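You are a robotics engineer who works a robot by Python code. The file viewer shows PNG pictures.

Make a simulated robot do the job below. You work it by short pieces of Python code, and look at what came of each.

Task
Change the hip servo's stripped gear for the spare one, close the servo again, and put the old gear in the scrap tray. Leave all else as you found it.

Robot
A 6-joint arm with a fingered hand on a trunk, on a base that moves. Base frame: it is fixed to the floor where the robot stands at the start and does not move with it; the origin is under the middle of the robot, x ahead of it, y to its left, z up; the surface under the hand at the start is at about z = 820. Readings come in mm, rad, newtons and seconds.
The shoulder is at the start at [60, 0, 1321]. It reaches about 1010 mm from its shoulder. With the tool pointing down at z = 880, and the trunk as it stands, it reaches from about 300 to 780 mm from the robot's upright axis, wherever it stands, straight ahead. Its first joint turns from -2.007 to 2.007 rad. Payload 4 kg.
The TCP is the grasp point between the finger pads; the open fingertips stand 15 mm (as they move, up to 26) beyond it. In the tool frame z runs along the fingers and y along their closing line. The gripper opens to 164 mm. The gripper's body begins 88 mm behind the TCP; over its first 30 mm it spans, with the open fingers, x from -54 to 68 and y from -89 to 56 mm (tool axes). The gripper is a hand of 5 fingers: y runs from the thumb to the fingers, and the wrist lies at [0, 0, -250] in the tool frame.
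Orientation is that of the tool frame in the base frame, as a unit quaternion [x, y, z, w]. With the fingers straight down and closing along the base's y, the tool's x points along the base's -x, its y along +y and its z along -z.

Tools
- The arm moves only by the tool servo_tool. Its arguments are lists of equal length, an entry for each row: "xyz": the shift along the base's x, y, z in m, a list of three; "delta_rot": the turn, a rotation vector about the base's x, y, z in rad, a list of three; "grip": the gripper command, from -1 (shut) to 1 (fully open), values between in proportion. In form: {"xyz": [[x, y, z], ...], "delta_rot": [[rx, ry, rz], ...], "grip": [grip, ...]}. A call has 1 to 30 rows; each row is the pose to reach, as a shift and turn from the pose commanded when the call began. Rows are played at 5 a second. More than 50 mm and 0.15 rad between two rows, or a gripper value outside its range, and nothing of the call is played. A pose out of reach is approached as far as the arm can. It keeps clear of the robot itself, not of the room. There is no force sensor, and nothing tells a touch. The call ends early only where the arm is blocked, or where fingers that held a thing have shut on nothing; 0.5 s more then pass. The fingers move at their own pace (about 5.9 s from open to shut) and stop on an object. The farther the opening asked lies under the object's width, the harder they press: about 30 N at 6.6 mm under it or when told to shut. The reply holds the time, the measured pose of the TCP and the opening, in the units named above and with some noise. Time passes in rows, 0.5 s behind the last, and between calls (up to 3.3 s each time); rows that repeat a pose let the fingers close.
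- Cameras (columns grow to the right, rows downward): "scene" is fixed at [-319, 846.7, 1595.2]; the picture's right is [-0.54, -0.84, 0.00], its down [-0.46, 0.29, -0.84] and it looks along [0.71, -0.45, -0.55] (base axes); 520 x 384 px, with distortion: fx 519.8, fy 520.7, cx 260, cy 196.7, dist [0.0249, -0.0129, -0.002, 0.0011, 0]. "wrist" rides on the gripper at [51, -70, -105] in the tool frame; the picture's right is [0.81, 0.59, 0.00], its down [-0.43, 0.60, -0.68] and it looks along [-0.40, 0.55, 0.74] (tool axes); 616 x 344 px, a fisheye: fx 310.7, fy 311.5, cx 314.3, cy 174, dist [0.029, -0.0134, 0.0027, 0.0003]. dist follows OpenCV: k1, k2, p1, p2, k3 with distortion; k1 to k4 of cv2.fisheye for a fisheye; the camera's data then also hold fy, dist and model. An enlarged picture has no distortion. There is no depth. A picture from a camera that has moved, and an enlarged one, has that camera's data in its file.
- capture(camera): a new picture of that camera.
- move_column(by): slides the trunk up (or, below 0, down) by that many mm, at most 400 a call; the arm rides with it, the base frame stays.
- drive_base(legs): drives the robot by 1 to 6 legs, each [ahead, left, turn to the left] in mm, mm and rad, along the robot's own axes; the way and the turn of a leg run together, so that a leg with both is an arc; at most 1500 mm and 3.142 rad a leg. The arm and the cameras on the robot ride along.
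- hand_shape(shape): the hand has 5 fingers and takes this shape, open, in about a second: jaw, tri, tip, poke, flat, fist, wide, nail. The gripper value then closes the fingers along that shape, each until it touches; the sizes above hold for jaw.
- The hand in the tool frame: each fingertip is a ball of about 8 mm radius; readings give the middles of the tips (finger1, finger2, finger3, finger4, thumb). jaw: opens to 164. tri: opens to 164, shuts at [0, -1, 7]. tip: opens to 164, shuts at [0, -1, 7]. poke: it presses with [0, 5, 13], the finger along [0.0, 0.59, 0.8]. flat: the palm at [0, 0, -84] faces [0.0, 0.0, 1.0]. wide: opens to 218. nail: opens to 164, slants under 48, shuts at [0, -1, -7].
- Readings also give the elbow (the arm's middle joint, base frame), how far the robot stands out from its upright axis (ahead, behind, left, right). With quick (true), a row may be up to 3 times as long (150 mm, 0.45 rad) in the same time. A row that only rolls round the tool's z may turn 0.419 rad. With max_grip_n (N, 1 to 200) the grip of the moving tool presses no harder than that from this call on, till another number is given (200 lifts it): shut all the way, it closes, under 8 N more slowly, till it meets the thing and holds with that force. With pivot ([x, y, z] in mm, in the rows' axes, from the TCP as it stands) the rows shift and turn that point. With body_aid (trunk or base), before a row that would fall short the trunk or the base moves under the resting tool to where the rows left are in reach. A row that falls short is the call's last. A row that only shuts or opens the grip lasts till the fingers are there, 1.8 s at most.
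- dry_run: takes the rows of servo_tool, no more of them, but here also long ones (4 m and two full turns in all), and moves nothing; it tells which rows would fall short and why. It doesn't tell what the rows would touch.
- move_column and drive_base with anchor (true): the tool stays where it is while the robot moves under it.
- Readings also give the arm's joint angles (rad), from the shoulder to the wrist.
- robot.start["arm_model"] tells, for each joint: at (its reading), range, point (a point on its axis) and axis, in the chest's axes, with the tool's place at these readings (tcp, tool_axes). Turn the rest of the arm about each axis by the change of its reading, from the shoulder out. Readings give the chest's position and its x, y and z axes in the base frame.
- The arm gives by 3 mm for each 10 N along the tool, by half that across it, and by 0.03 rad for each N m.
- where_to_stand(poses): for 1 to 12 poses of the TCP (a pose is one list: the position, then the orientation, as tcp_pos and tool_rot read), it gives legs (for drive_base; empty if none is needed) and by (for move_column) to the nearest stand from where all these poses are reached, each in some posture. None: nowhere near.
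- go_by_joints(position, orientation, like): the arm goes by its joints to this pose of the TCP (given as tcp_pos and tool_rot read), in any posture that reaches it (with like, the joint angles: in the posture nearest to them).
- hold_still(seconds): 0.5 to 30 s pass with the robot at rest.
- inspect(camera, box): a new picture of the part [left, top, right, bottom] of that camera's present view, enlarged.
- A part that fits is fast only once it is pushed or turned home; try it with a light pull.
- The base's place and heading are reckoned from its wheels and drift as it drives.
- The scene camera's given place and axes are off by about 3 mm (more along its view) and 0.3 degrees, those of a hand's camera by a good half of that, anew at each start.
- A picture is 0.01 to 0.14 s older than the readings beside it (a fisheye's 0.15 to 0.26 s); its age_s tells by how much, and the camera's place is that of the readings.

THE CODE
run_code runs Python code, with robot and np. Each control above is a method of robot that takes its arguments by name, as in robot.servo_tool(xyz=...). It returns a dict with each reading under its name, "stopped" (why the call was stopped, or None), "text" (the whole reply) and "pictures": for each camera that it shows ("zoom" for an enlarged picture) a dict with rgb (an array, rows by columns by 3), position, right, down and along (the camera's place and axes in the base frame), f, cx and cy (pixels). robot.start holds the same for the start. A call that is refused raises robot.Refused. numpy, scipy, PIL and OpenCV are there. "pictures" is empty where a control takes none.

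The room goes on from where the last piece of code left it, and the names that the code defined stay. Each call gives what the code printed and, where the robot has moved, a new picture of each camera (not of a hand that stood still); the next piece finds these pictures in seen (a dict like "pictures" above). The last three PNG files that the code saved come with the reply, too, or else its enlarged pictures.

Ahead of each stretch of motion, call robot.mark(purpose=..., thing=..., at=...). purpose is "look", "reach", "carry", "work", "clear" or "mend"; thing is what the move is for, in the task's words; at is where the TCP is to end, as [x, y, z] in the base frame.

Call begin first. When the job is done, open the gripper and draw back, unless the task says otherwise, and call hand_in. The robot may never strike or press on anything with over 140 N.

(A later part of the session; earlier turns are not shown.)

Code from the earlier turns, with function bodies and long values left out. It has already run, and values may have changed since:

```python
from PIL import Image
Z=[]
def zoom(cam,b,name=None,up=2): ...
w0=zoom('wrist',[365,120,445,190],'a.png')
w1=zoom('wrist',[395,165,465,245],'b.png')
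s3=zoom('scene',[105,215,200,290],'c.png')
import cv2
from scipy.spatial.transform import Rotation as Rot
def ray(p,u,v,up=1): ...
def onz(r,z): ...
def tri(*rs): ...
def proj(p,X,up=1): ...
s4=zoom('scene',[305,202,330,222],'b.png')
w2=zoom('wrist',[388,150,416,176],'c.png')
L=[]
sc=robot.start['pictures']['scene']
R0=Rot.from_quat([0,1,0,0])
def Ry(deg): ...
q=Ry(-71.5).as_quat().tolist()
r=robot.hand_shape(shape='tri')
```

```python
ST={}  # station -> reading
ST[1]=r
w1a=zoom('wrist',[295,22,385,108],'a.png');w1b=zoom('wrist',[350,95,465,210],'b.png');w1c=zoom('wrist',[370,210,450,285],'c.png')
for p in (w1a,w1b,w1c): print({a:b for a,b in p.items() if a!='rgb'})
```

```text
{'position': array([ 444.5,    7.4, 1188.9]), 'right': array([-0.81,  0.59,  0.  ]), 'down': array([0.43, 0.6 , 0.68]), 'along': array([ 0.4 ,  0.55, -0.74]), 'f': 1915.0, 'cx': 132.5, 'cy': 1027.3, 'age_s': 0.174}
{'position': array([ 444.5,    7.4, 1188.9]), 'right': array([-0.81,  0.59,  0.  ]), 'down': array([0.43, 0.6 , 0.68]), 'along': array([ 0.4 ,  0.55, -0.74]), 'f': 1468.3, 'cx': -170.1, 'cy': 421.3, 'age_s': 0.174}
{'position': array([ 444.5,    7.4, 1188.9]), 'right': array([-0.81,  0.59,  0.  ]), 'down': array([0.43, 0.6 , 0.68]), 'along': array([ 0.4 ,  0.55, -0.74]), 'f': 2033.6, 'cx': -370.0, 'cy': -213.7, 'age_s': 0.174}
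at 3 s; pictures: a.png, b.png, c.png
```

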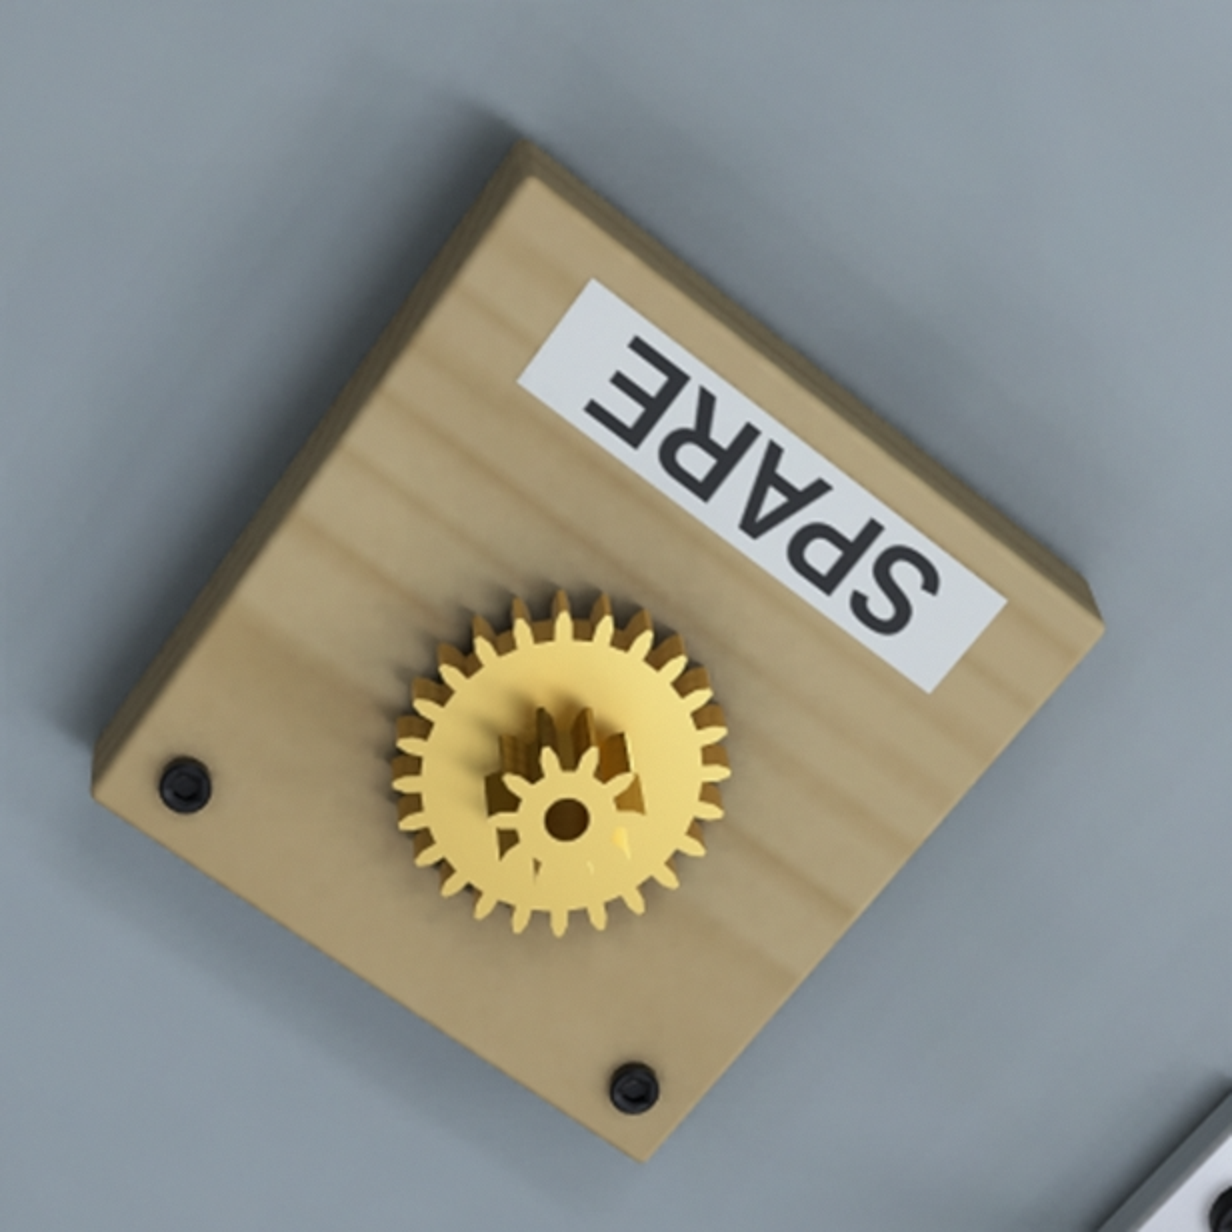

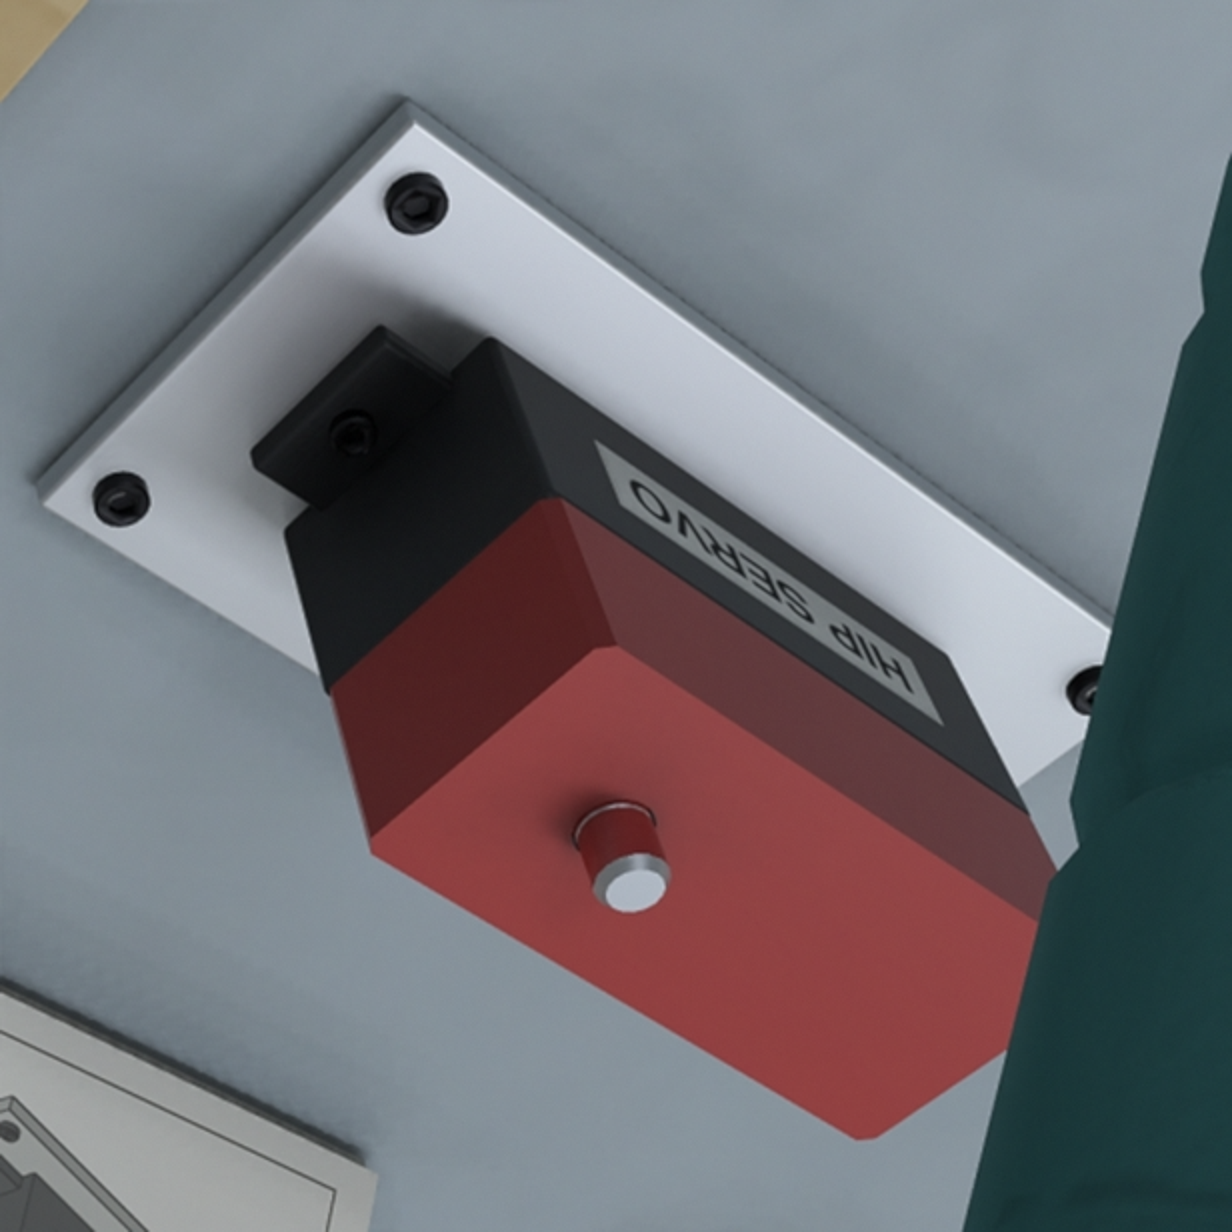

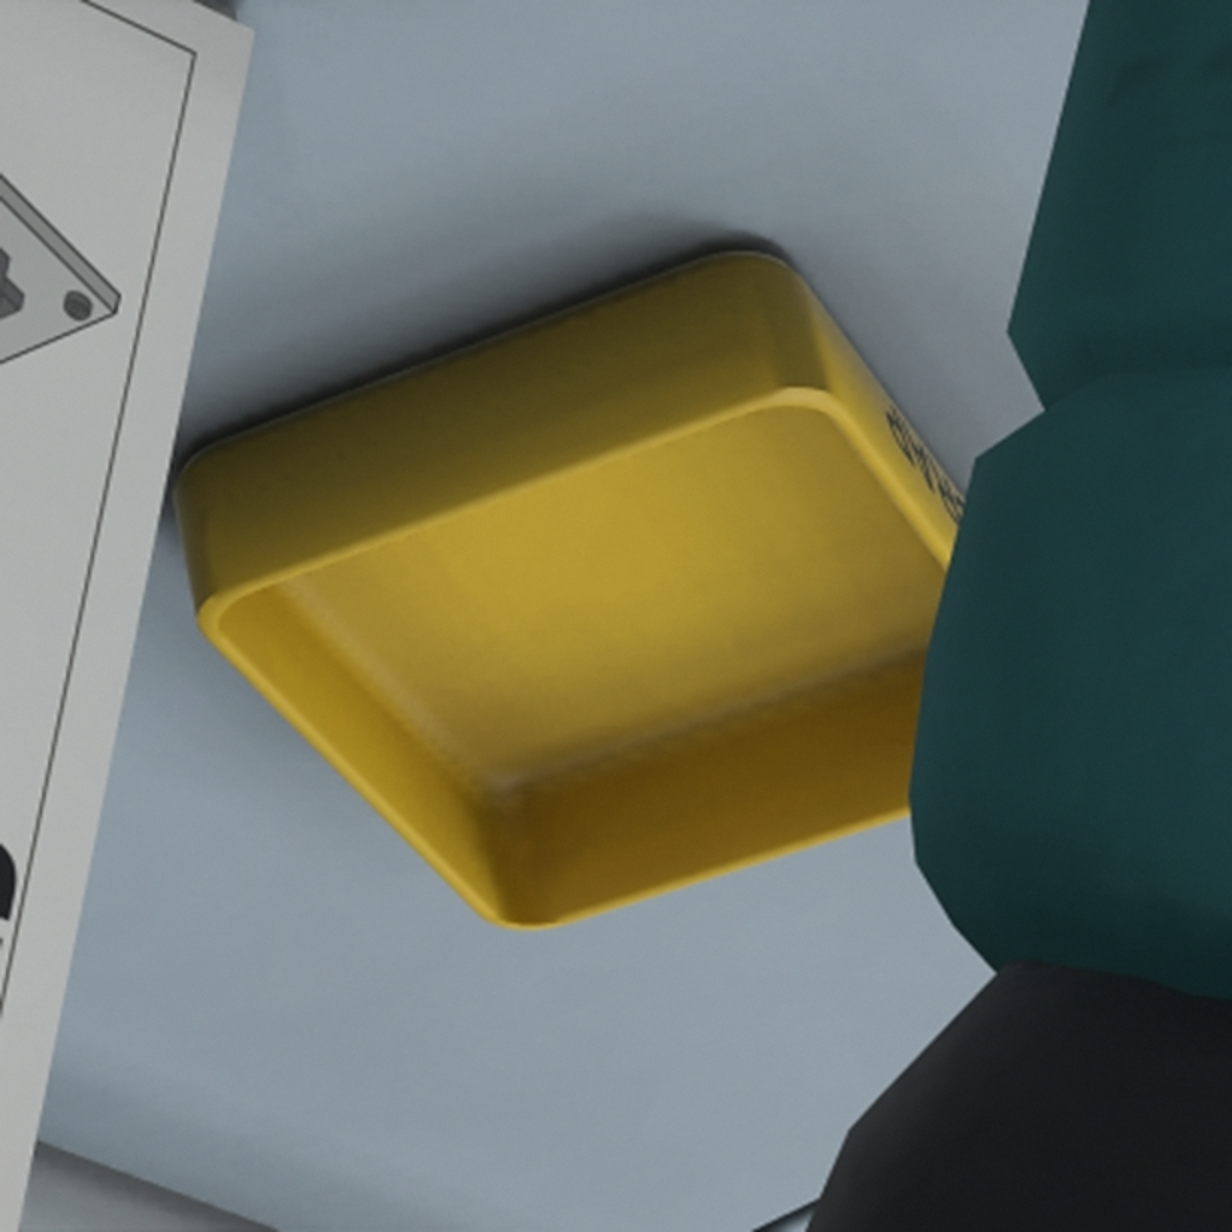

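```python
for n,a,b,c in [('hole',(233,141),(550,800),(567,819)),('scr1',(218,102),(186,741),(185,787)),('scr2',(98,195),(549,959),(635,1091)),('c_nr',(429,181),(573,313),(534,177)),('c_nl',(285,305),(1025,622),(1106,629)),('c_fl',(62,206),(546,1007),(645,1163)),('bot nl',(285,338),(993,553),(1087,578))]:
    print(n,*tri(ray(Z[2],*a),ray(w1a,*c,up=2)),*tri(ray(w0,*b,2),ray(w1a,*c,up=2)))
for n,a,b in [('cov fr',(294,71),(368,848)),('cov nr',(360,101),(608,641)),('cov fl',(167,161),(866,1143)),('shaft',(298,90),(635,890)),('pl nr',(422,197),(415,122)),('seam nr',(358,151),(553,494))]:
    print(n,*tri(ray(Z[1],*a),ray(w1b,*b,up=2)))
print('tray',*tri(ray(s3,817,370,2),ray(w1c,815,388,2)),*tri(ray(s3,168,315,2),ray(w1c,520,930,2)))
wf=seen['wrist']
print('card TR',*tri(ray(sc,263,72),ray(wf,75,303)),'BL',*tri(ray(Z[0],213,380),ray(w1c,254,31,2)))
```

```text
hole [512.11 148.35 854.96] [0.2, 0.2] [516.29 155.47 837.93] [0.89, 0.89]
scr1 [541.83 129.52 843.39] [0.23, 0.23] [547.74 135.96 824.94] [0.9, 0.9]
scr2 [524.78 181.62 842.62] [0.45, 0.45] [529.51 190.39 824.72] [0.96, 0.96]
c_nr [485.55 103.91 841.6 ] [0.41, 0.41] [488.96 109.19 823.7 ] [0.94, 0.94]
c_nl [464.45 168.09 839.8 ] [0.39, 0.39] [466.68 176.2  822.86] [0.93, 0.93]
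c_fl [528.77 190.28 840.09] [0.34, 0.34] [533.55 199.1  822.98] [0.94, 0.94]
bot nl [464.2  167.48 829.32] [0.45, 0.45] [466.57 175.97 811.03] [1.0, 1.0]
cov fr [523.53 275.21 905.43] [1.37, 1.37]
cov nr [483.54 261.31 904.97] [1.13, 1.13]
cov fl [491.69 371.51 904.77] [1.5, 1.5]
shaft [495.83 291.7  915.98] [0.93, 0.93]
pl nr [476.5  224.76 834.13] [0.21, 0.21]
seam nr [483.4  261.65 873.66] [1.04, 1.04]
tray [542.83 506.59 854.96] [2.14, 2.14] [636.82 619.66 854.83] [2.43, 2.43]
card TR [ 864.25   85.32 1088.29] [3.76, 3.76] BL [579.75 419.46 832.44] [1.88, 1.88]
at 3 s; pictures: none, as the robot has not moved
```

```python
CMD={'p':np.array([497.3,78.0,1083.6]),'R':Ry(0.1),'g':1.0}
def G(op): return float(np.clip(op/82.0-1,-1,1))
LOG=[]
def show(r):
    R=Rot.from_quat(r['tool_rot']); e=np.degrees((R*CMD['R'].inv()).as_rotvec())
    print('t',r['time_s'],'tcp',r['tcp_pos'],'cmd',CMD['p'],'roterr',e,'open',r['opening'],'stopped',r['stopped'])
    print(' tips',[r['fingertips'][i] for i in (1,2,4)],'chest z',r['chest position'][2])
def play(rows,**kw):
    # rows: list of (p,R,g) absolute
    xyz=[((p-CMD['p'])/1000).tolist() for p,R,g in rows]
    dr=[(R*CMD['R'].inv()).as_rotvec().tolist() for p,R,g in rows]
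    r=robot.servo_tool(xyz=xyz,delta_rot=dr,grip=[float(g) for p,R,g in rows],**kw)
    CMD['p'],CMD['R'],CMD['g']=np.array(rows[-1][0],float),rows[-1][1],rows[-1][2]
    LOG.append((dict(CMD),{k:v for k,v in r.items() if k!='pictures'}));show(r)
    if r['stopped']: print(r['text'])
    return r
def path(wps,R=None,g=None,step=35,rstep=0.12,blend=20,n=None,gfrom=0.0,rwin=(0,1),ease=True):
    P=[CMD['p']]+[np.array(w,float) for w in wps]
    pts=[P[0]]
    for i in range(1,len(P)-1):
        a,b,c=P[i-1],P[i],P[i+1]
        d1=min(blend,np.linalg.norm(a-b)/2);d2=min(blend*2,np.linalg.norm(c-b)/2) if abs((c-b)[2])<0.9*np.linalg.norm(c-b) else min(blend,np.linalg.norm(c-b)/2)
        s=b+(a-b)/np.linalg.norm(a-b)*d1;e=b+(c-b)/np.linalg.norm(c-b)*d2
        for t in np.linspace(0,1,12): pts.append((1-t)**2*s+2*t*(1-t)*b+t*t*e)
    pts.append(P[-1]);pts=np.array(pts)
    s=np.r_[0,np.cumsum(np.linalg.norm(np.diff(pts,axis=0),axis=1))]
    R=CMD['R'] if R is None else R; g=CMD['g'] if g is None else g
    rv=(R*CMD['R'].inv()).as_rotvec()
    if n is None: n=int(max(1,np.ceil(max(s[-1]/step,np.linalg.norm(rv)/(rwin[1]-rwin[0])/rstep)*1.3)))
    rows=[]
    for k in range(1,n+1):
        t=k/n; u=(0.45*t+0.55*(3*t*t-2*t**3)) if ease else t
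        p=np.array([np.interp(u*s[-1],s,pts[:,j]) for j in range(3)]) if s[-1]>0 else pts[0]
        ur=np.clip((u-rwin[0])/(rwin[1]-rwin[0]),0,1)
        rows.append((p,Rot.from_rotvec(rv*ur)*CMD['R'],g if u>=gfrom else CMD['g']))
    return rows
robot.mark(purpose='reach',thing='hip servo cover',at=[494,318,955])
r=play(path([[494,290,985],[494,318,955]],R=Ry(-71.6),g=G(76)));ST[2]=r
```

```text
t 6.8 tcp [492.1, 315.8, 956.7] cmd [494. 318. 955.] roterr [-0.09  0.07  0.15] open 75.4 stopped None
 tips [[27.3, 36.6, 7.1], [-26.6, 37.7, 5.6], [0.1, -46.4, 7.6]] chest z 1320.3
at 7 s; pictures: scene, wrist
```

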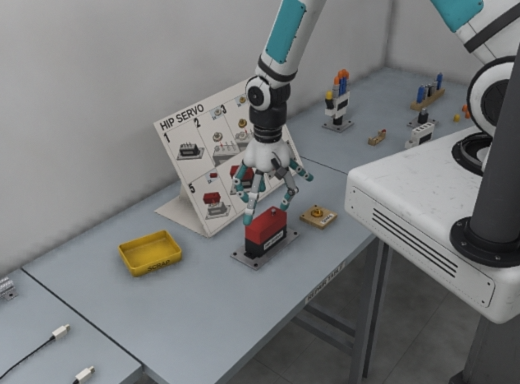

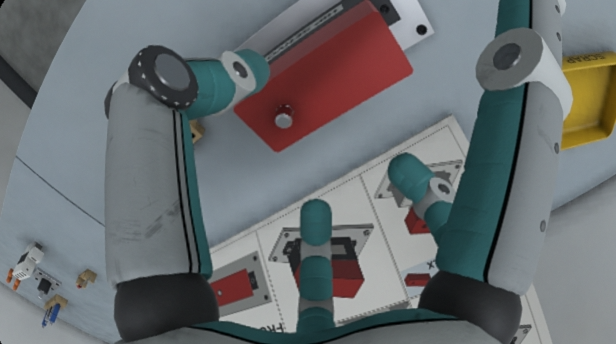

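```python
w2a=zoom('wrist',[225,0,440,160],'a.png');s2a=zoom('scene',[225,160,320,275],'b.png');w2b=zoom('wrist',[360,0,440,80],'c.png')
for p in (w2a,s2a,w2b): print({a:(b.tolist() if hasattr(b,'tolist') else b) for a,b in p.items() if a!='rgb'})
CAMP=np.array([51,-70,-105.])
p=robot.start['pictures']['wrist']
print(r['pictures'].keys(), r['text'])
```

```text
{'position': [408.9, 341.8, 1060.1], 'right': [0.2998, 0.954, -0.0022], 'down': [0.7041, -0.2196, 0.6753], 'along': [0.6438, -0.2041, -0.7375], 'f': 765.1, 'cx': 251.1, 'cy': 576.9, 'age_s': 0.192}
{'position': [-319.0, 846.7, 1595.2], 'right': [-0.5362, -0.8441, 0.0], 'down': [-0.461, 0.2928, -0.8377], 'along': [0.7071, -0.4492, -0.5461], 'f': 1743.2, 'cx': 218.1, 'cy': 122.8, 'age_s': 0.023}
{'position': [408.9, 341.8, 1060.1], 'right': [0.2998, 0.954, -0.0022], 'down': [0.7041, -0.2196, 0.6753], 'along': [0.6438, -0.2041, -0.7375], 'f': 1783.6, 'cx': -253.2, 'cy': 1173.6, 'age_s': 0.192}
dict_keys([]) time_s: 6.8
tcp_pos: [492.1, 315.8, 956.7]
tool_rot: [0.584, 0.812, -0.001, 0.0]
opening: 75.4
shape: tri
fingertips: [[112.0, -35.9, -10.4], [27.3, 36.6, 7.1], [-26.6, 37.7, 5.6], [-112.0, -36.3, -9.8], [0.1, -46.4, 7.6]]
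joint angles: [-0.305, 0.707, 0.0, 2.033, -0.002, 0.401, -0.016]
elbow: [306.8, 259.3, 1564.3]
joints allow a turn about the tool's z of: [2.967, -2.967]
trunk travel left (down, up): [-849.0, 141.0]
robot x, y, heading: [1.7, 179.6, 0.003]
stands out: [573.0, 308.0, 308.0, 308.0]
chest position: [1.9, 181.0, 1320.3]
chest axes: [[1.0, 0.002, -0.0015], [-0.002, 1.0, -0.0014], [0.0015, 0.0014, 1.0]]
at 7 s; pictures: a.png, b.png, c.png
```

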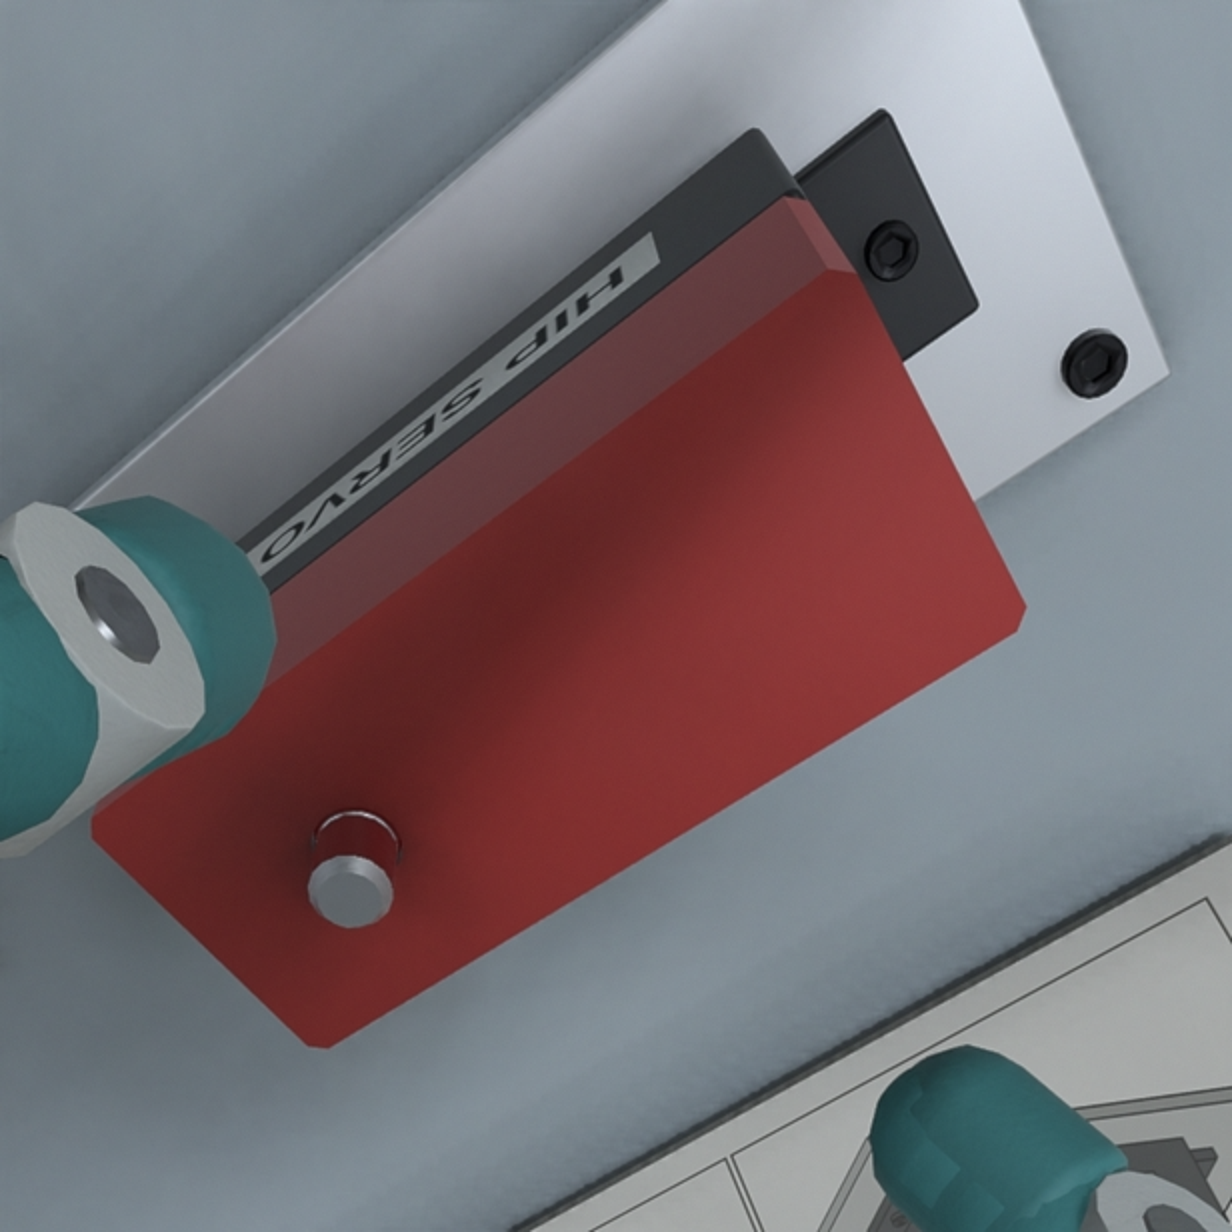

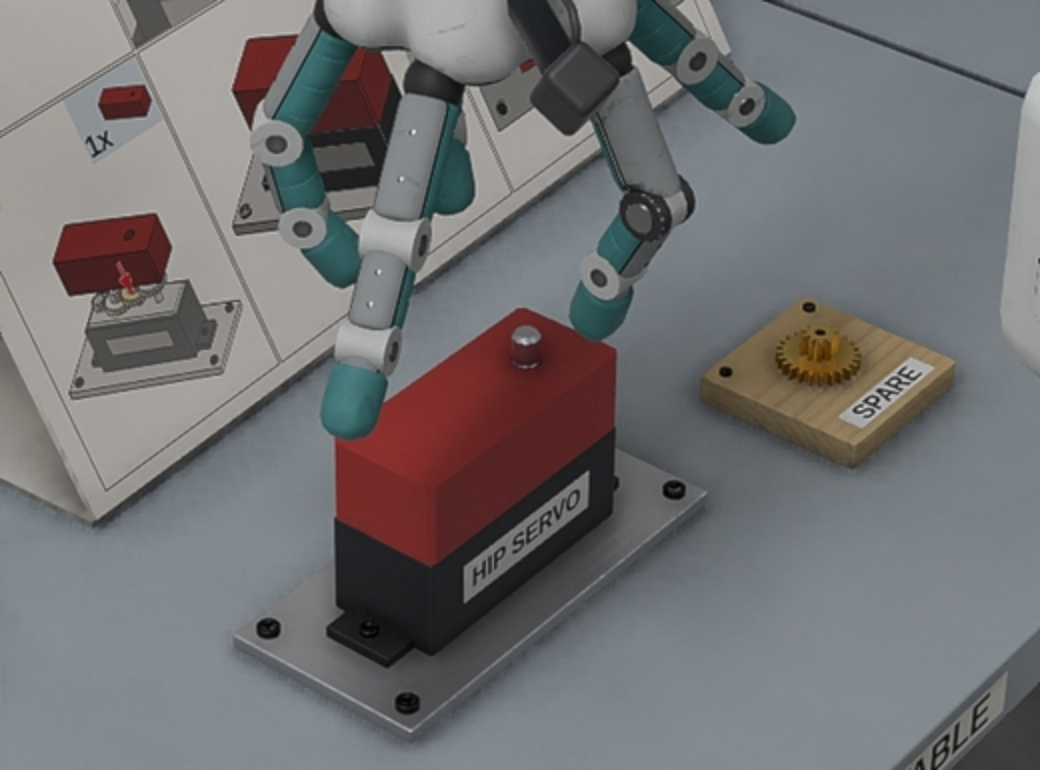

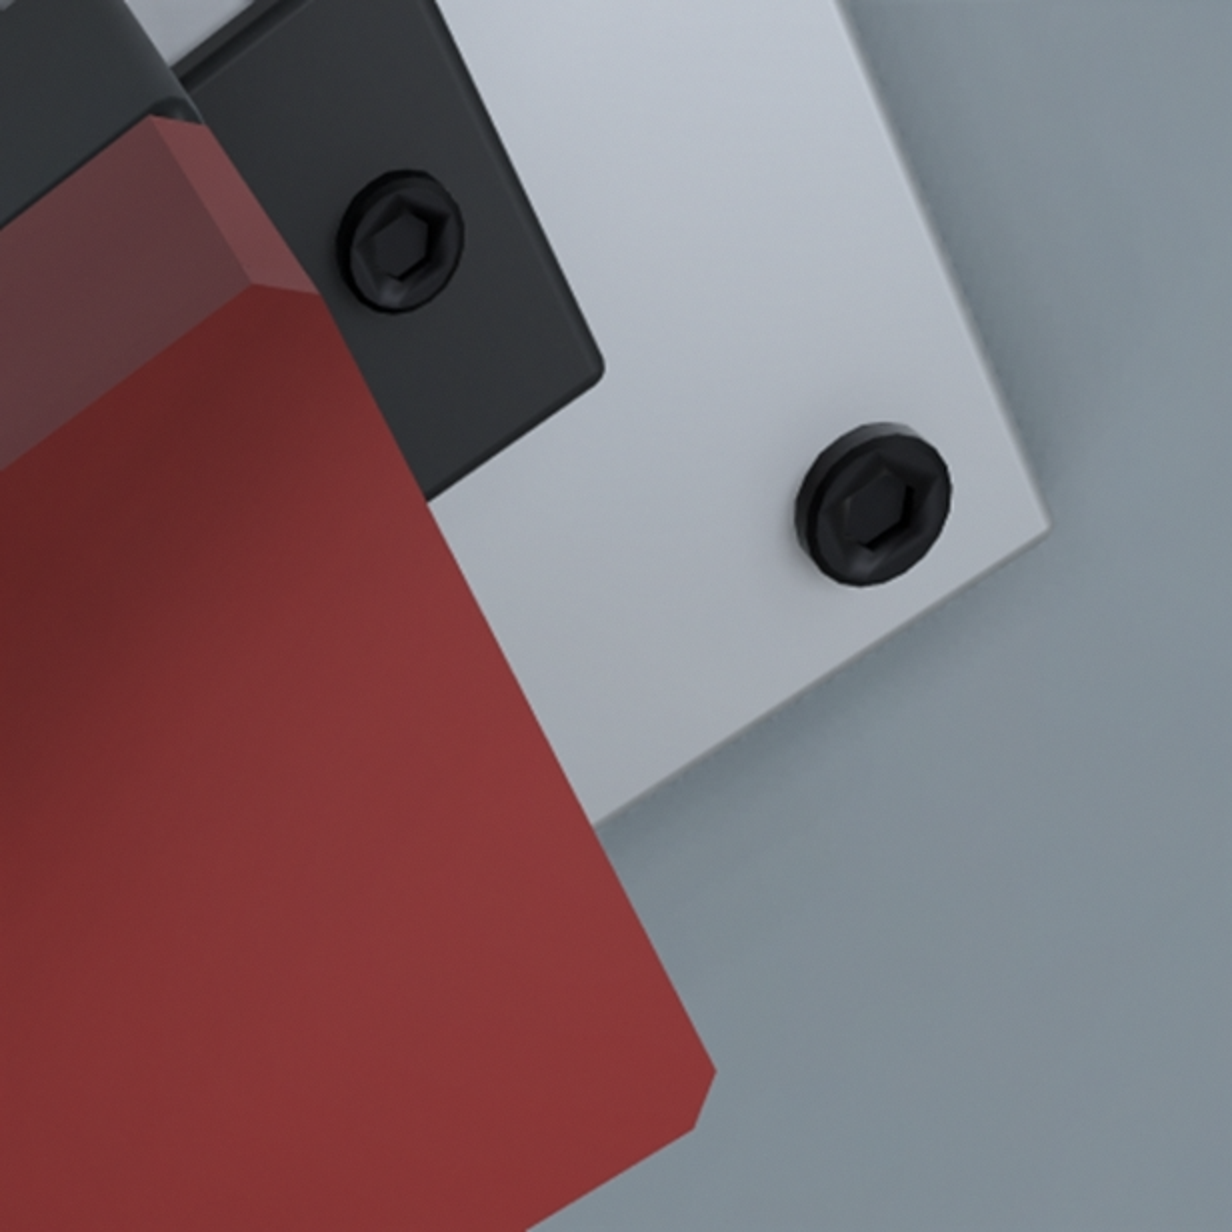

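```python
from scipy.optimize import least_squares
from scipy.ndimage import map_coordinates,gaussian_filter
def camR(p): 
    M=np.stack([p['right'],p['down'],p['along']],1);U,_,V=np.linalg.svd(M);return U@V
# parameters: name -> (value, prior mean, prior sigma)
PAR={}
def par(n,v,s): PAR[n]=[np.atleast_1d(np.array(v,float)).copy(),np.atleast_1d(np.array(v,float)).copy(),np.ones(np.size(v))*s]
par('wt',[0,0,0],1.8);par('wr',[0,0,0],0.003);par('st',[0,0,0],5);par('sr',[0,0,0],0.006)
par('S',[494,316,900],50);par('Syaw',0.32,1);par('B',[513,150,835],50);par('Byaw',0.32,1)
for n,v in dict(Lc=52,Wc=22,ch=2,Hc=31,sa=-26,sh=11,Lp=85,Wp=40,zp=-71,sa_=77,sb_=32,sz=-68,Bh=34,Bs=28,Bz=2,Ba=0,Bb=9,Bg=15,Bt=10).items(): par(n,v,20)
def station(k,st=0.5,sr=0.001): par(f't{k}',[0,0,0],st);par(f'r{k}',[0,0,0],sr)
station(0,np.array([4,4,.5]),np.array([.001,.001,.004]));station(1);station(2)
def val(): return {k:(v[0] if len(v[0])>1 else v[0][0]) for k,v in PAR.items()}
def fix(p,k,V=None):
    V=V or val();R=camR(p);t=np.array(p['position'],float)
    if k=='s': t=t+V['st'];R=cv2.Rodrigues(V['sr'])[0]@R
    else:
        t=t+R@V['wt'];R=R@cv2.Rodrigues(V['wr'])[0]
        if f't{k}' in V: t=t+V[f't{k}'];R=cv2.Rodrigues(V[f'r{k}'])[0]@R
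    q=dict(p);q.update(position=t,right=R[:,0],down=R[:,1],along=R[:,2]);return q
def fr(V,n,a,b,z):
    y=V[n+'yaw'];return V[n]+np.array([-np.sin(y)*a+np.cos(y)*b,np.cos(y)*a+np.sin(y)*b,z])
def inS(X,n='S'):
    V=val();y=V[n+'yaw'];d=np.array(X)-V[n];return np.array([-np.sin(y)*d[0]+np.cos(y)*d[1],np.cos(y)*d[0]+np.sin(y)*d[1],d[2]])
OBS=[]
def ob(p,k,up,frm,items,s=0.7):
    for e,uv in items: OBS.append((p,k,frm,compile(e,'','eval'),(np.array(uv)+0.5)/up-0.5,s,e))
ob(w2a,2,2,'S',[('Lc-ch,-Wc,0',(826,268)),('Lc,-Wc+ch,0',(858,274)),('Lc,Wc-ch,0',(1026,606)),('Lc-ch,Wc,0',(1018,630)),('-Lc+ch,Wc,0',(329,1048)),('-Lc,Wc-ch,0',(308,1046)),('-Lc,-Wc+ch,0',(92,835)),('-Lc+ch,-Wc,0',(93,815)),('sa,0,sh',(350,897)),('Lp,Wp,zp',(1170,373)),('sa_,sb_,sz',(1097,366)),('Lc-ch,-Wc,-Hc',(785,196))])
ob(w1b,1,2,'S',[('-Lc,Wc-ch,0',(369,839)),('-Lc+ch,Wc,0',(372,855)),('-Lc,-Wc+ch,0',(598,648)),('-Lc+ch,-Wc,0',(618,645)),('Lc-ch,Wc,0',(858,1140)),('Lc,Wc-ch,0',(877,1138)),('sa,0,sh',(635,889)),('-Lp,-Wp,zp',(415,120)),('-Lp,Wp,zp',(41,504)),('-sa_,-sb_,sz',(418,208)),('-sa_,sb_,sz',(122,503)),('-Lc+ch,-Wc,-Hc',(562,497))],1)
ob(w1,0,2,'S',[('-Lp,-Wp,zp',(697,194)),('-Lp,Wp,zp',(184,573)),('-sa_,-sb_,sz',(693,287)),('-sa_,sb_,sz',(288,579)),('-Lc,Wc-ch,0',(655,1072)),('-Lc+ch,Wc,0',(654,1086))],1)
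ob(Z[1],'s',1,'S',[('Lp,Wp,zp',(99,294)),('Lp,-Wp,zp',(220,359)),('-Lp,-Wp,zp',(422,197)),('sa,0,sh',(298,89)),('-sa_,-sb_,sz',(398,193.5)),('sa_,sb_,sz',(124,286.5)),('sa_,-sb_,sz',(217.5,337.5)),('Lc-ch/2,-Wc+ch/2,0',(236,193.5)),('-Lc+ch/2,Wc-ch/2,0',(294,72)),('Lc-ch/2,Wc-ch/2,0',(168,161)),('-Lc+ch/2,-Wc+ch/2,0',(359.5,101.5))],0.6)
ob(Z[2],'s',1,'B',[('Ba,Bb,Bg',(233,141)),('-Bs,Bs,Bz',(218,102)),('Bs,Bs,Bz',(98,195)),('-Bh,-Bh,0',(429,181)),('Bh,-Bh,0',(285,305)),('Bh,Bh,0',(62,206)),('Bh,-Bh,-Bt',(284,338))],1)
ob(w0,0,2,'B',[('Ba,Bb,Bg',(550,800)),('-Bs,Bs,Bz',(187,742)),('Bs,Bs,Bz',(550,960)),('-Bh,-Bh,0',(573,313)),('Bh,-Bh,0',(1026,622)),('Bh,Bh,0',(546,1008)),('-Bh,Bh,0',(97,741)),('Bh,-Bh,-Bt',(993,553))],1)
ob(w1a,1,2,'B',[('Ba,Bb,Bg',(567,819)),('-Bs,Bs,Bz',(184,788)),('Bs,Bs,Bz',(635,1092)),('-Bh,-Bh,0',(534,175)),('Bh,-Bh,0',(1107,629)),('Bh,Bh,0',(645,1164)),('-Bh,Bh,0',(90,795)),('Bh,-Bh,-Bt',(1087,578))],1)
EXTRA=[]
def resid(V):
    out=[];cache={}
    for p,k,frm,c,uv,s,e in OBS:
        if id(p) not in cache: cache[id(p)]=fix(p,k,V)
        out.append((proj(cache[id(p)],fr(V,frm,*eval(c,{'np':np},V)))[0]-uv)/s)
    return np.concatenate(out+[f(V) for f in EXTRA])
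def solve(names=None,verbose=True):
    names=names or list(PAR)
    def setx(x):
        i=0
        for n in names: m=len(PAR[n][0]);PAR[n][0]=x[i:i+m].copy();i+=m
    def f(x):
        setx(x);return np.concatenate([resid(val())]+[(PAR[n][0]-PAR[n][1])/PAR[n][2] for n in names])
    x0=np.concatenate([PAR[n][0] for n in names])
    s=least_squares(f,x0,x_scale='jac',loss='soft_l1',f_scale=2.5,max_nfev=25);setx(s.x)
    sd=np.sqrt(np.diag(np.linalg.inv(s.jac.T@s.jac)));i=0
    for n in names:
        m=len(PAR[n][0])
        if verbose is True or (verbose and n in verbose): print(n,np.round(PAR[n][0],4).tolist(),'+-',np.round(sd[i:i+m],4).tolist())
        i+=m
    print('rms',np.sqrt(np.mean(s.fun**2)),'max',np.abs(s.fun).max())
solve()
```

```text
wt [-0.5718, -0.6552, -1.8308] +- [0.8957, 1.5023, 1.5705]
wr [0.0019, -0.0005, 0.0003] +- [0.0013, 0.0018, 0.0019]
st [-3.4037, 3.5581, -7.0558] +- [3.7269, 3.4589, 3.3041]
sr [-0.0012, 0.0005, 0.0018] +- [0.0019, 0.0023, 0.0025]
S [487.1283, 320.0313, 897.3947] +- [0.8716, 0.8294, 2.0593]
Syaw [0.3254] +- [0.0025]
B [508.354, 147.8913, 830.9198] +- [0.811, 0.7725, 2.181]
Byaw [0.3258] +- [0.0027]
Lc [51.8436] +- [0.2129]
Wc [22.0345] +- [0.105]
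ch [1.9832] +- [0.073]
Hc [31.9324] +- [0.4087]
sa [-26.4969] +- [0.1991]
sh [11.4718] +- [0.2275]
Lp [84.5224] +- [0.3272]
Wp [39.5035] +- [0.1682]
zp [-72.3811] +- [0.3004]
sa_ [75.9795] +- [0.3001]
sb_ [30.8584] +- [0.1458]
sz [-69.233] +- [0.2925]
Bh [34.6311] +- [0.1214]
Bs [28.0664] +- [0.1239]
Bz [1.991] +- [0.2041]
Ba [0.0526] +- [0.1735]
Bb [5.2033] +- [0.1661]
Bg [14.2032] +- [0.2838]
Bt [11.736] +- [0.2869]
t0 [-1.8028, 2.6634, 0.0602] +- [0.9881, 0.9943, 0.4423]
r0 [0.0002, 0.0003, -0.0001] +- [0.0009, 0.001, 0.0015]
t1 [0.0887, -0.1724, -0.4661] +- [0.4877, 0.4966, 0.431]
r1 [-0.0008, -0.0, -0.0001] +- [0.0009, 0.0009, 0.0009]
t2 [-0.0268, 0.0965, 0.4686] +- [0.489, 0.4936, 0.4868]
r2 [-0.0, -0.0005, 0.0001] +- [0.0009, 0.0009, 0.0009]
rms 0.6812885927435074 max 2.4804098298191946
at 7 s; pictures: none, as the robot has not moved
```

```python
RC0=np.stack([[0.81,0.59,0],[-0.43,0.60,-0.68],[-0.40,0.55,0.74]],1)
for k,(rr,p) in enumerate([(robot.start,w0),(ST[1],w1a),(ST[2],w2a)]):
    Rt=Rot.from_quat(rr['tool_rot']).as_matrix()
    print(k,Rt.T@(p['position']-rr['tcp_pos']),np.round(Rt.T@camR(p),4).T.tolist())
def overlay(p,name,pts=(),lines=(),up=2,crop=None):
    im=cv2.resize(np.ascontiguousarray(p['rgb']),None,fx=up,fy=up,interpolation=cv2.INTER_CUBIC)
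    for Ln in lines:
        uv=proj(p,Ln,up);cv2.polylines(im,[np.round(uv*16).astype(np.int32)],False,(0,255,0),1,cv2.LINE_AA,4)
    for X in pts:
        u,v=proj(p,X,up)[0];cv2.circle(im,(int(u*16),int(v*16)),40,(255,0,255),-1,cv2.LINE_AA,4)
    if crop: im=im[crop[1]:crop[3],crop[0]:crop[2]]
    Image.fromarray(im).save(name)
def sil(p,C,rad):
    d=C-p['position'];D=np.linalg.norm(d);d/=D;a=np.cross(d,[0.3,0.2,1]);a/=np.linalg.norm(a);b=np.cross(d,a);t=np.linspace(0,2*np.pi,60)[:,None]
    return C+rad*D/np.sqrt(D*D-rad*rad)*(a*np.cos(t)+b*np.sin(t))
az=np.radians(36);el=np.arccos(0.7363)
rt=np.array([np.cos(az),np.sin(az),0]);hz=np.array([-np.sin(az),np.cos(az),0]);al=hz*np.sin(el)+[0,0,np.cos(el)];RC=np.stack([rt,np.cross(al,rt),al],1);print(np.round(RC.T,4).tolist())
def tcp_of(p): Rt=camR(p)@RC.T;return p['position']-Rt@CAMP,Rt
w2c=zoom('wrist',[215,30,445,250]);q=fix(w2c,2);T,Rt=tcp_of(w2c);print(T)
tips=[T+Rt@np.array(t) for t in ST[2]['fingertips']]
overlay(q,'a.png',lines=[sil(q,tips[i],8) for i in (1,2,4)])
q=fix(s2a,'s');overlay(q,'b.png',lines=[sil(q,t,8) for t in tips])
print([inS(t) for t in tips])
```

```text
0 [  53.2   -69.89 -105.14] [[0.8086, 0.5883, 0.0025], [-0.4321, 0.5968, -0.6761], [-0.3993, 0.5457, 0.7368]]
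1 [  52.84  -70.39 -104.9 ] [[0.8087, 0.5883, -0.0014], [-0.4339, 0.5948, -0.6767], [-0.3973, 0.5478, 0.7363]]
2 [  51.    -70.77 -103.34] [[0.8091, 0.5877, 0.0004], [-0.433, 0.5965, -0.6758], [-0.3974, 0.5466, 0.7371]]
[[0.809, 0.5878, 0.0], [-0.4328, 0.5957, -0.6767], [-0.3977, 0.5474, 0.7363]]
[491.24 315.56 954.94]
[array([106.51, -33.24,  67.96]), array([21.68, 39.09, 50.33]), array([-32.22,  40.11,  51.87]), array([-117.49,  -33.98,   67.54]), array([ -5.39, -43.96,  50.08])]
at 7 s; pictures: a.png, b.png
```

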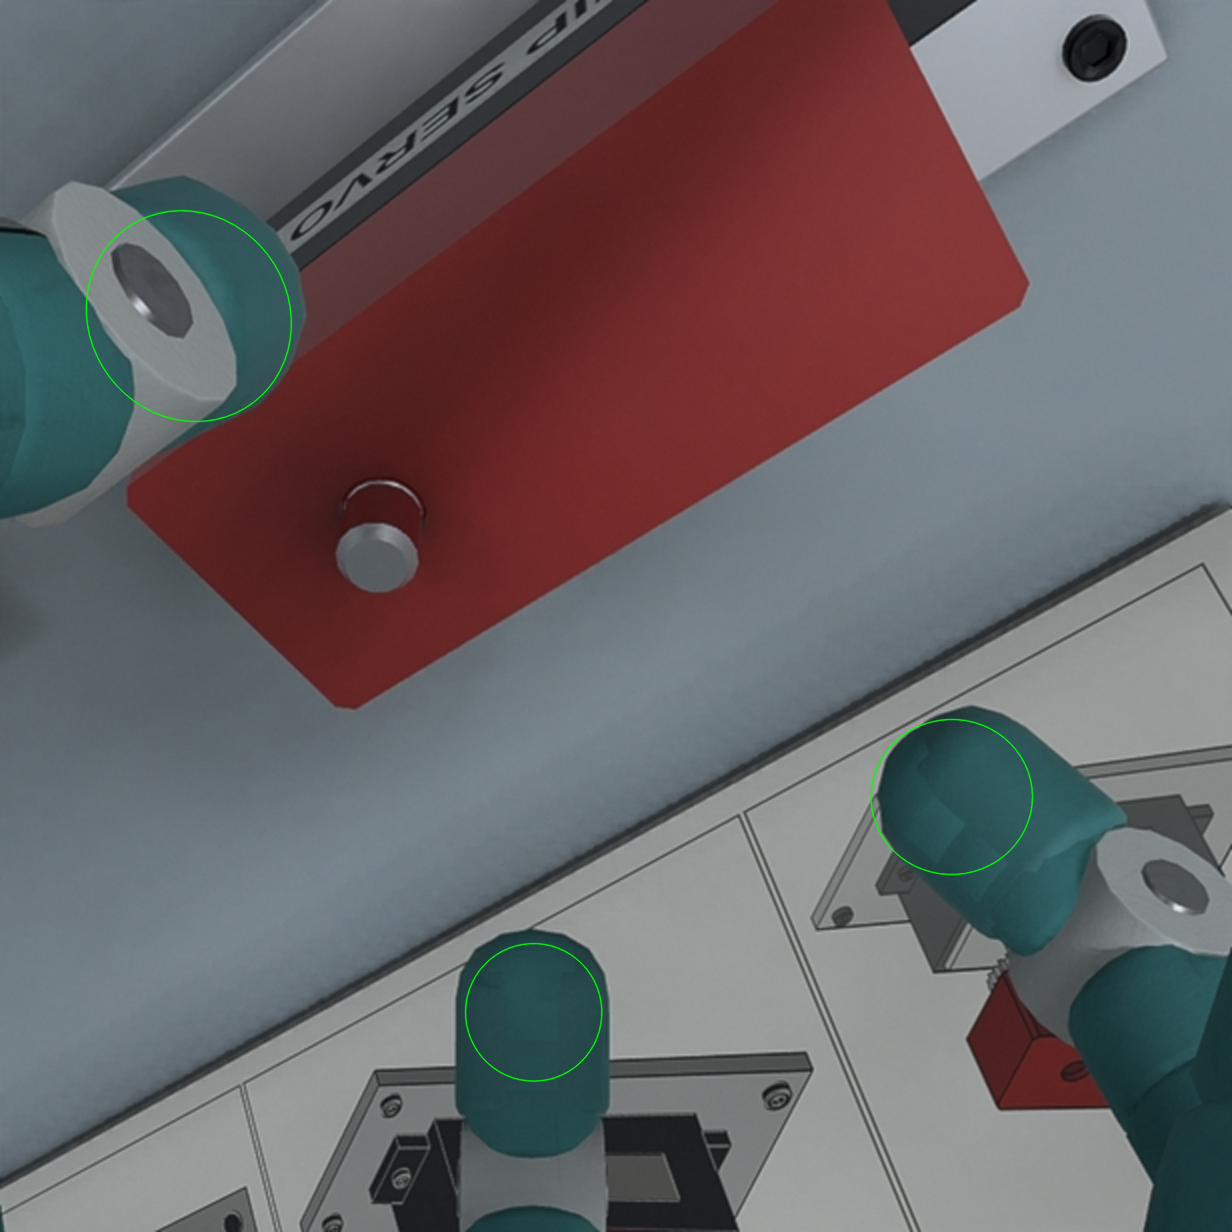

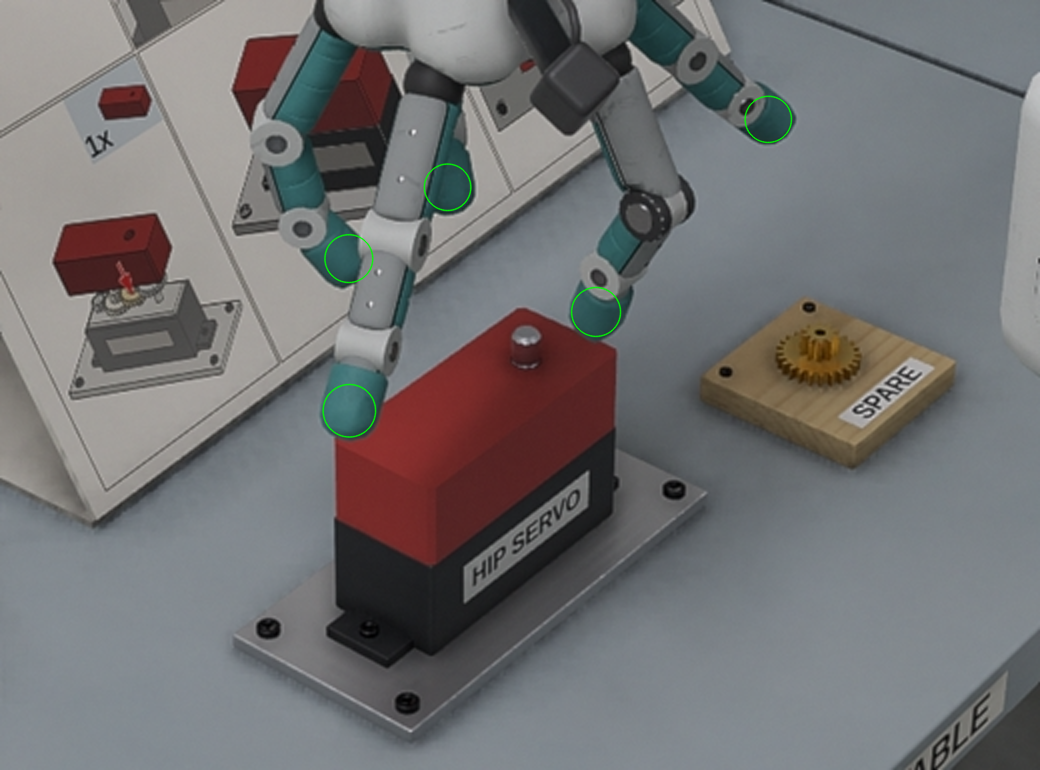

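```python
CMD['p']=T.copy();CMD['R']=Rot.from_matrix(Rt)
V=val();YAW=np.degrees(V['Syaw'])-90
def SP(a,b,z): return fr(val(),'S',a,b,z)
def now():
    p=robot.capture(camera='wrist')['pictures']['wrist'];T,Rt=tcp_of(p)
    print('T',T,'inS',inS(T),'cmd-T',CMD['p']-T,'rot vs level',np.degrees((Rot.from_matrix(Rt)*Ry(YAW).inv()).as_rotvec()));return T,Rt
tg=SP(0,3.1,-7)
robot.mark(purpose='reach',thing='hip servo cover',at=tg.tolist())
r=play(path([SP(0,3.5,28),tg],R=Ry(YAW),g=G(64),step=18));ST[3]=r;now()
```

```text
t 8.1 tcp [491.2, 322.5, 890.2] cmd [490.07 321.02 890.39] roterr [-0.03  0.16 -0.09] open 64.2 stopped None
 tips [[22.6, 31.9, 5.9], [-23.9, 32.3, 6.8], [-0.1, -40.1, 6.8]] chest z 1320.3
T [489.75 320.05 890.36] inS [-0.82  2.48 -7.04] cmd-T [0.32 0.97 0.04] rot vs level [-0.18  0.09 -0.05]
at 8 s; pictures: scene, wrist
```

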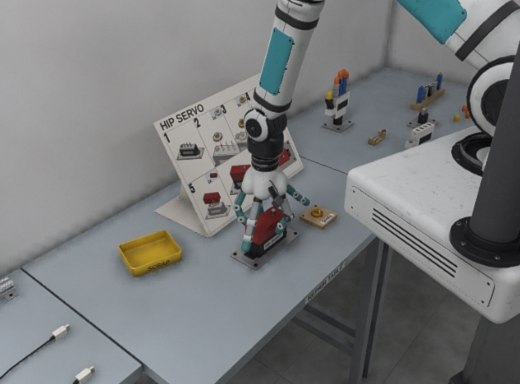

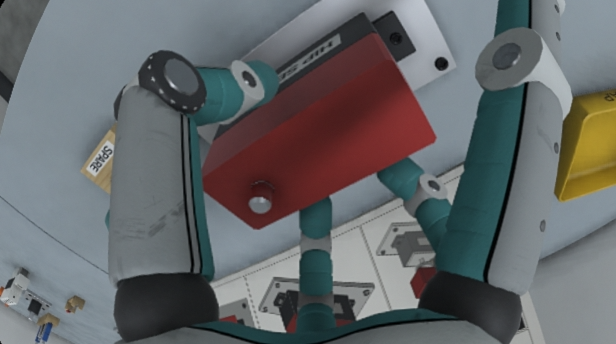

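```python
w3a=zoom('wrist',[195,0,460,240],'a.png')
rows=path([CMD['p']+(SP(0,0.7,0)-SP(0,0,0))],g=G(44),n=1)
rows+= [(rows[-1][0],rows[-1][1],G(40))]*2
r=play(rows,max_grip_n=25);ST[4]=r;now()
w4a=zoom('wrist',[195,0,460,240],'b.png');s4a=zoom('scene',[225,185,310,275],'c.png')
```

```text
t 9.7 tcp [492.4, 322.6, 890.5] cmd [490.73 321.25 890.39] roterr [-0.15  0.39  0.07] open 49.7 stopped None
 tips [[16.4, 25.2, 5.0], [-16.7, 24.4, 5.4], [0.4, -29.0, 4.7]] chest z 1320.2
T [490.63 321.33 889.99] inS [ 0.11  3.73 -7.41] cmd-T [ 0.1  -0.08  0.41] rot vs level [-0.14  0.26 -0.05]
at 10 s; pictures: scene, wrist, a.png, b.png, c.png
```

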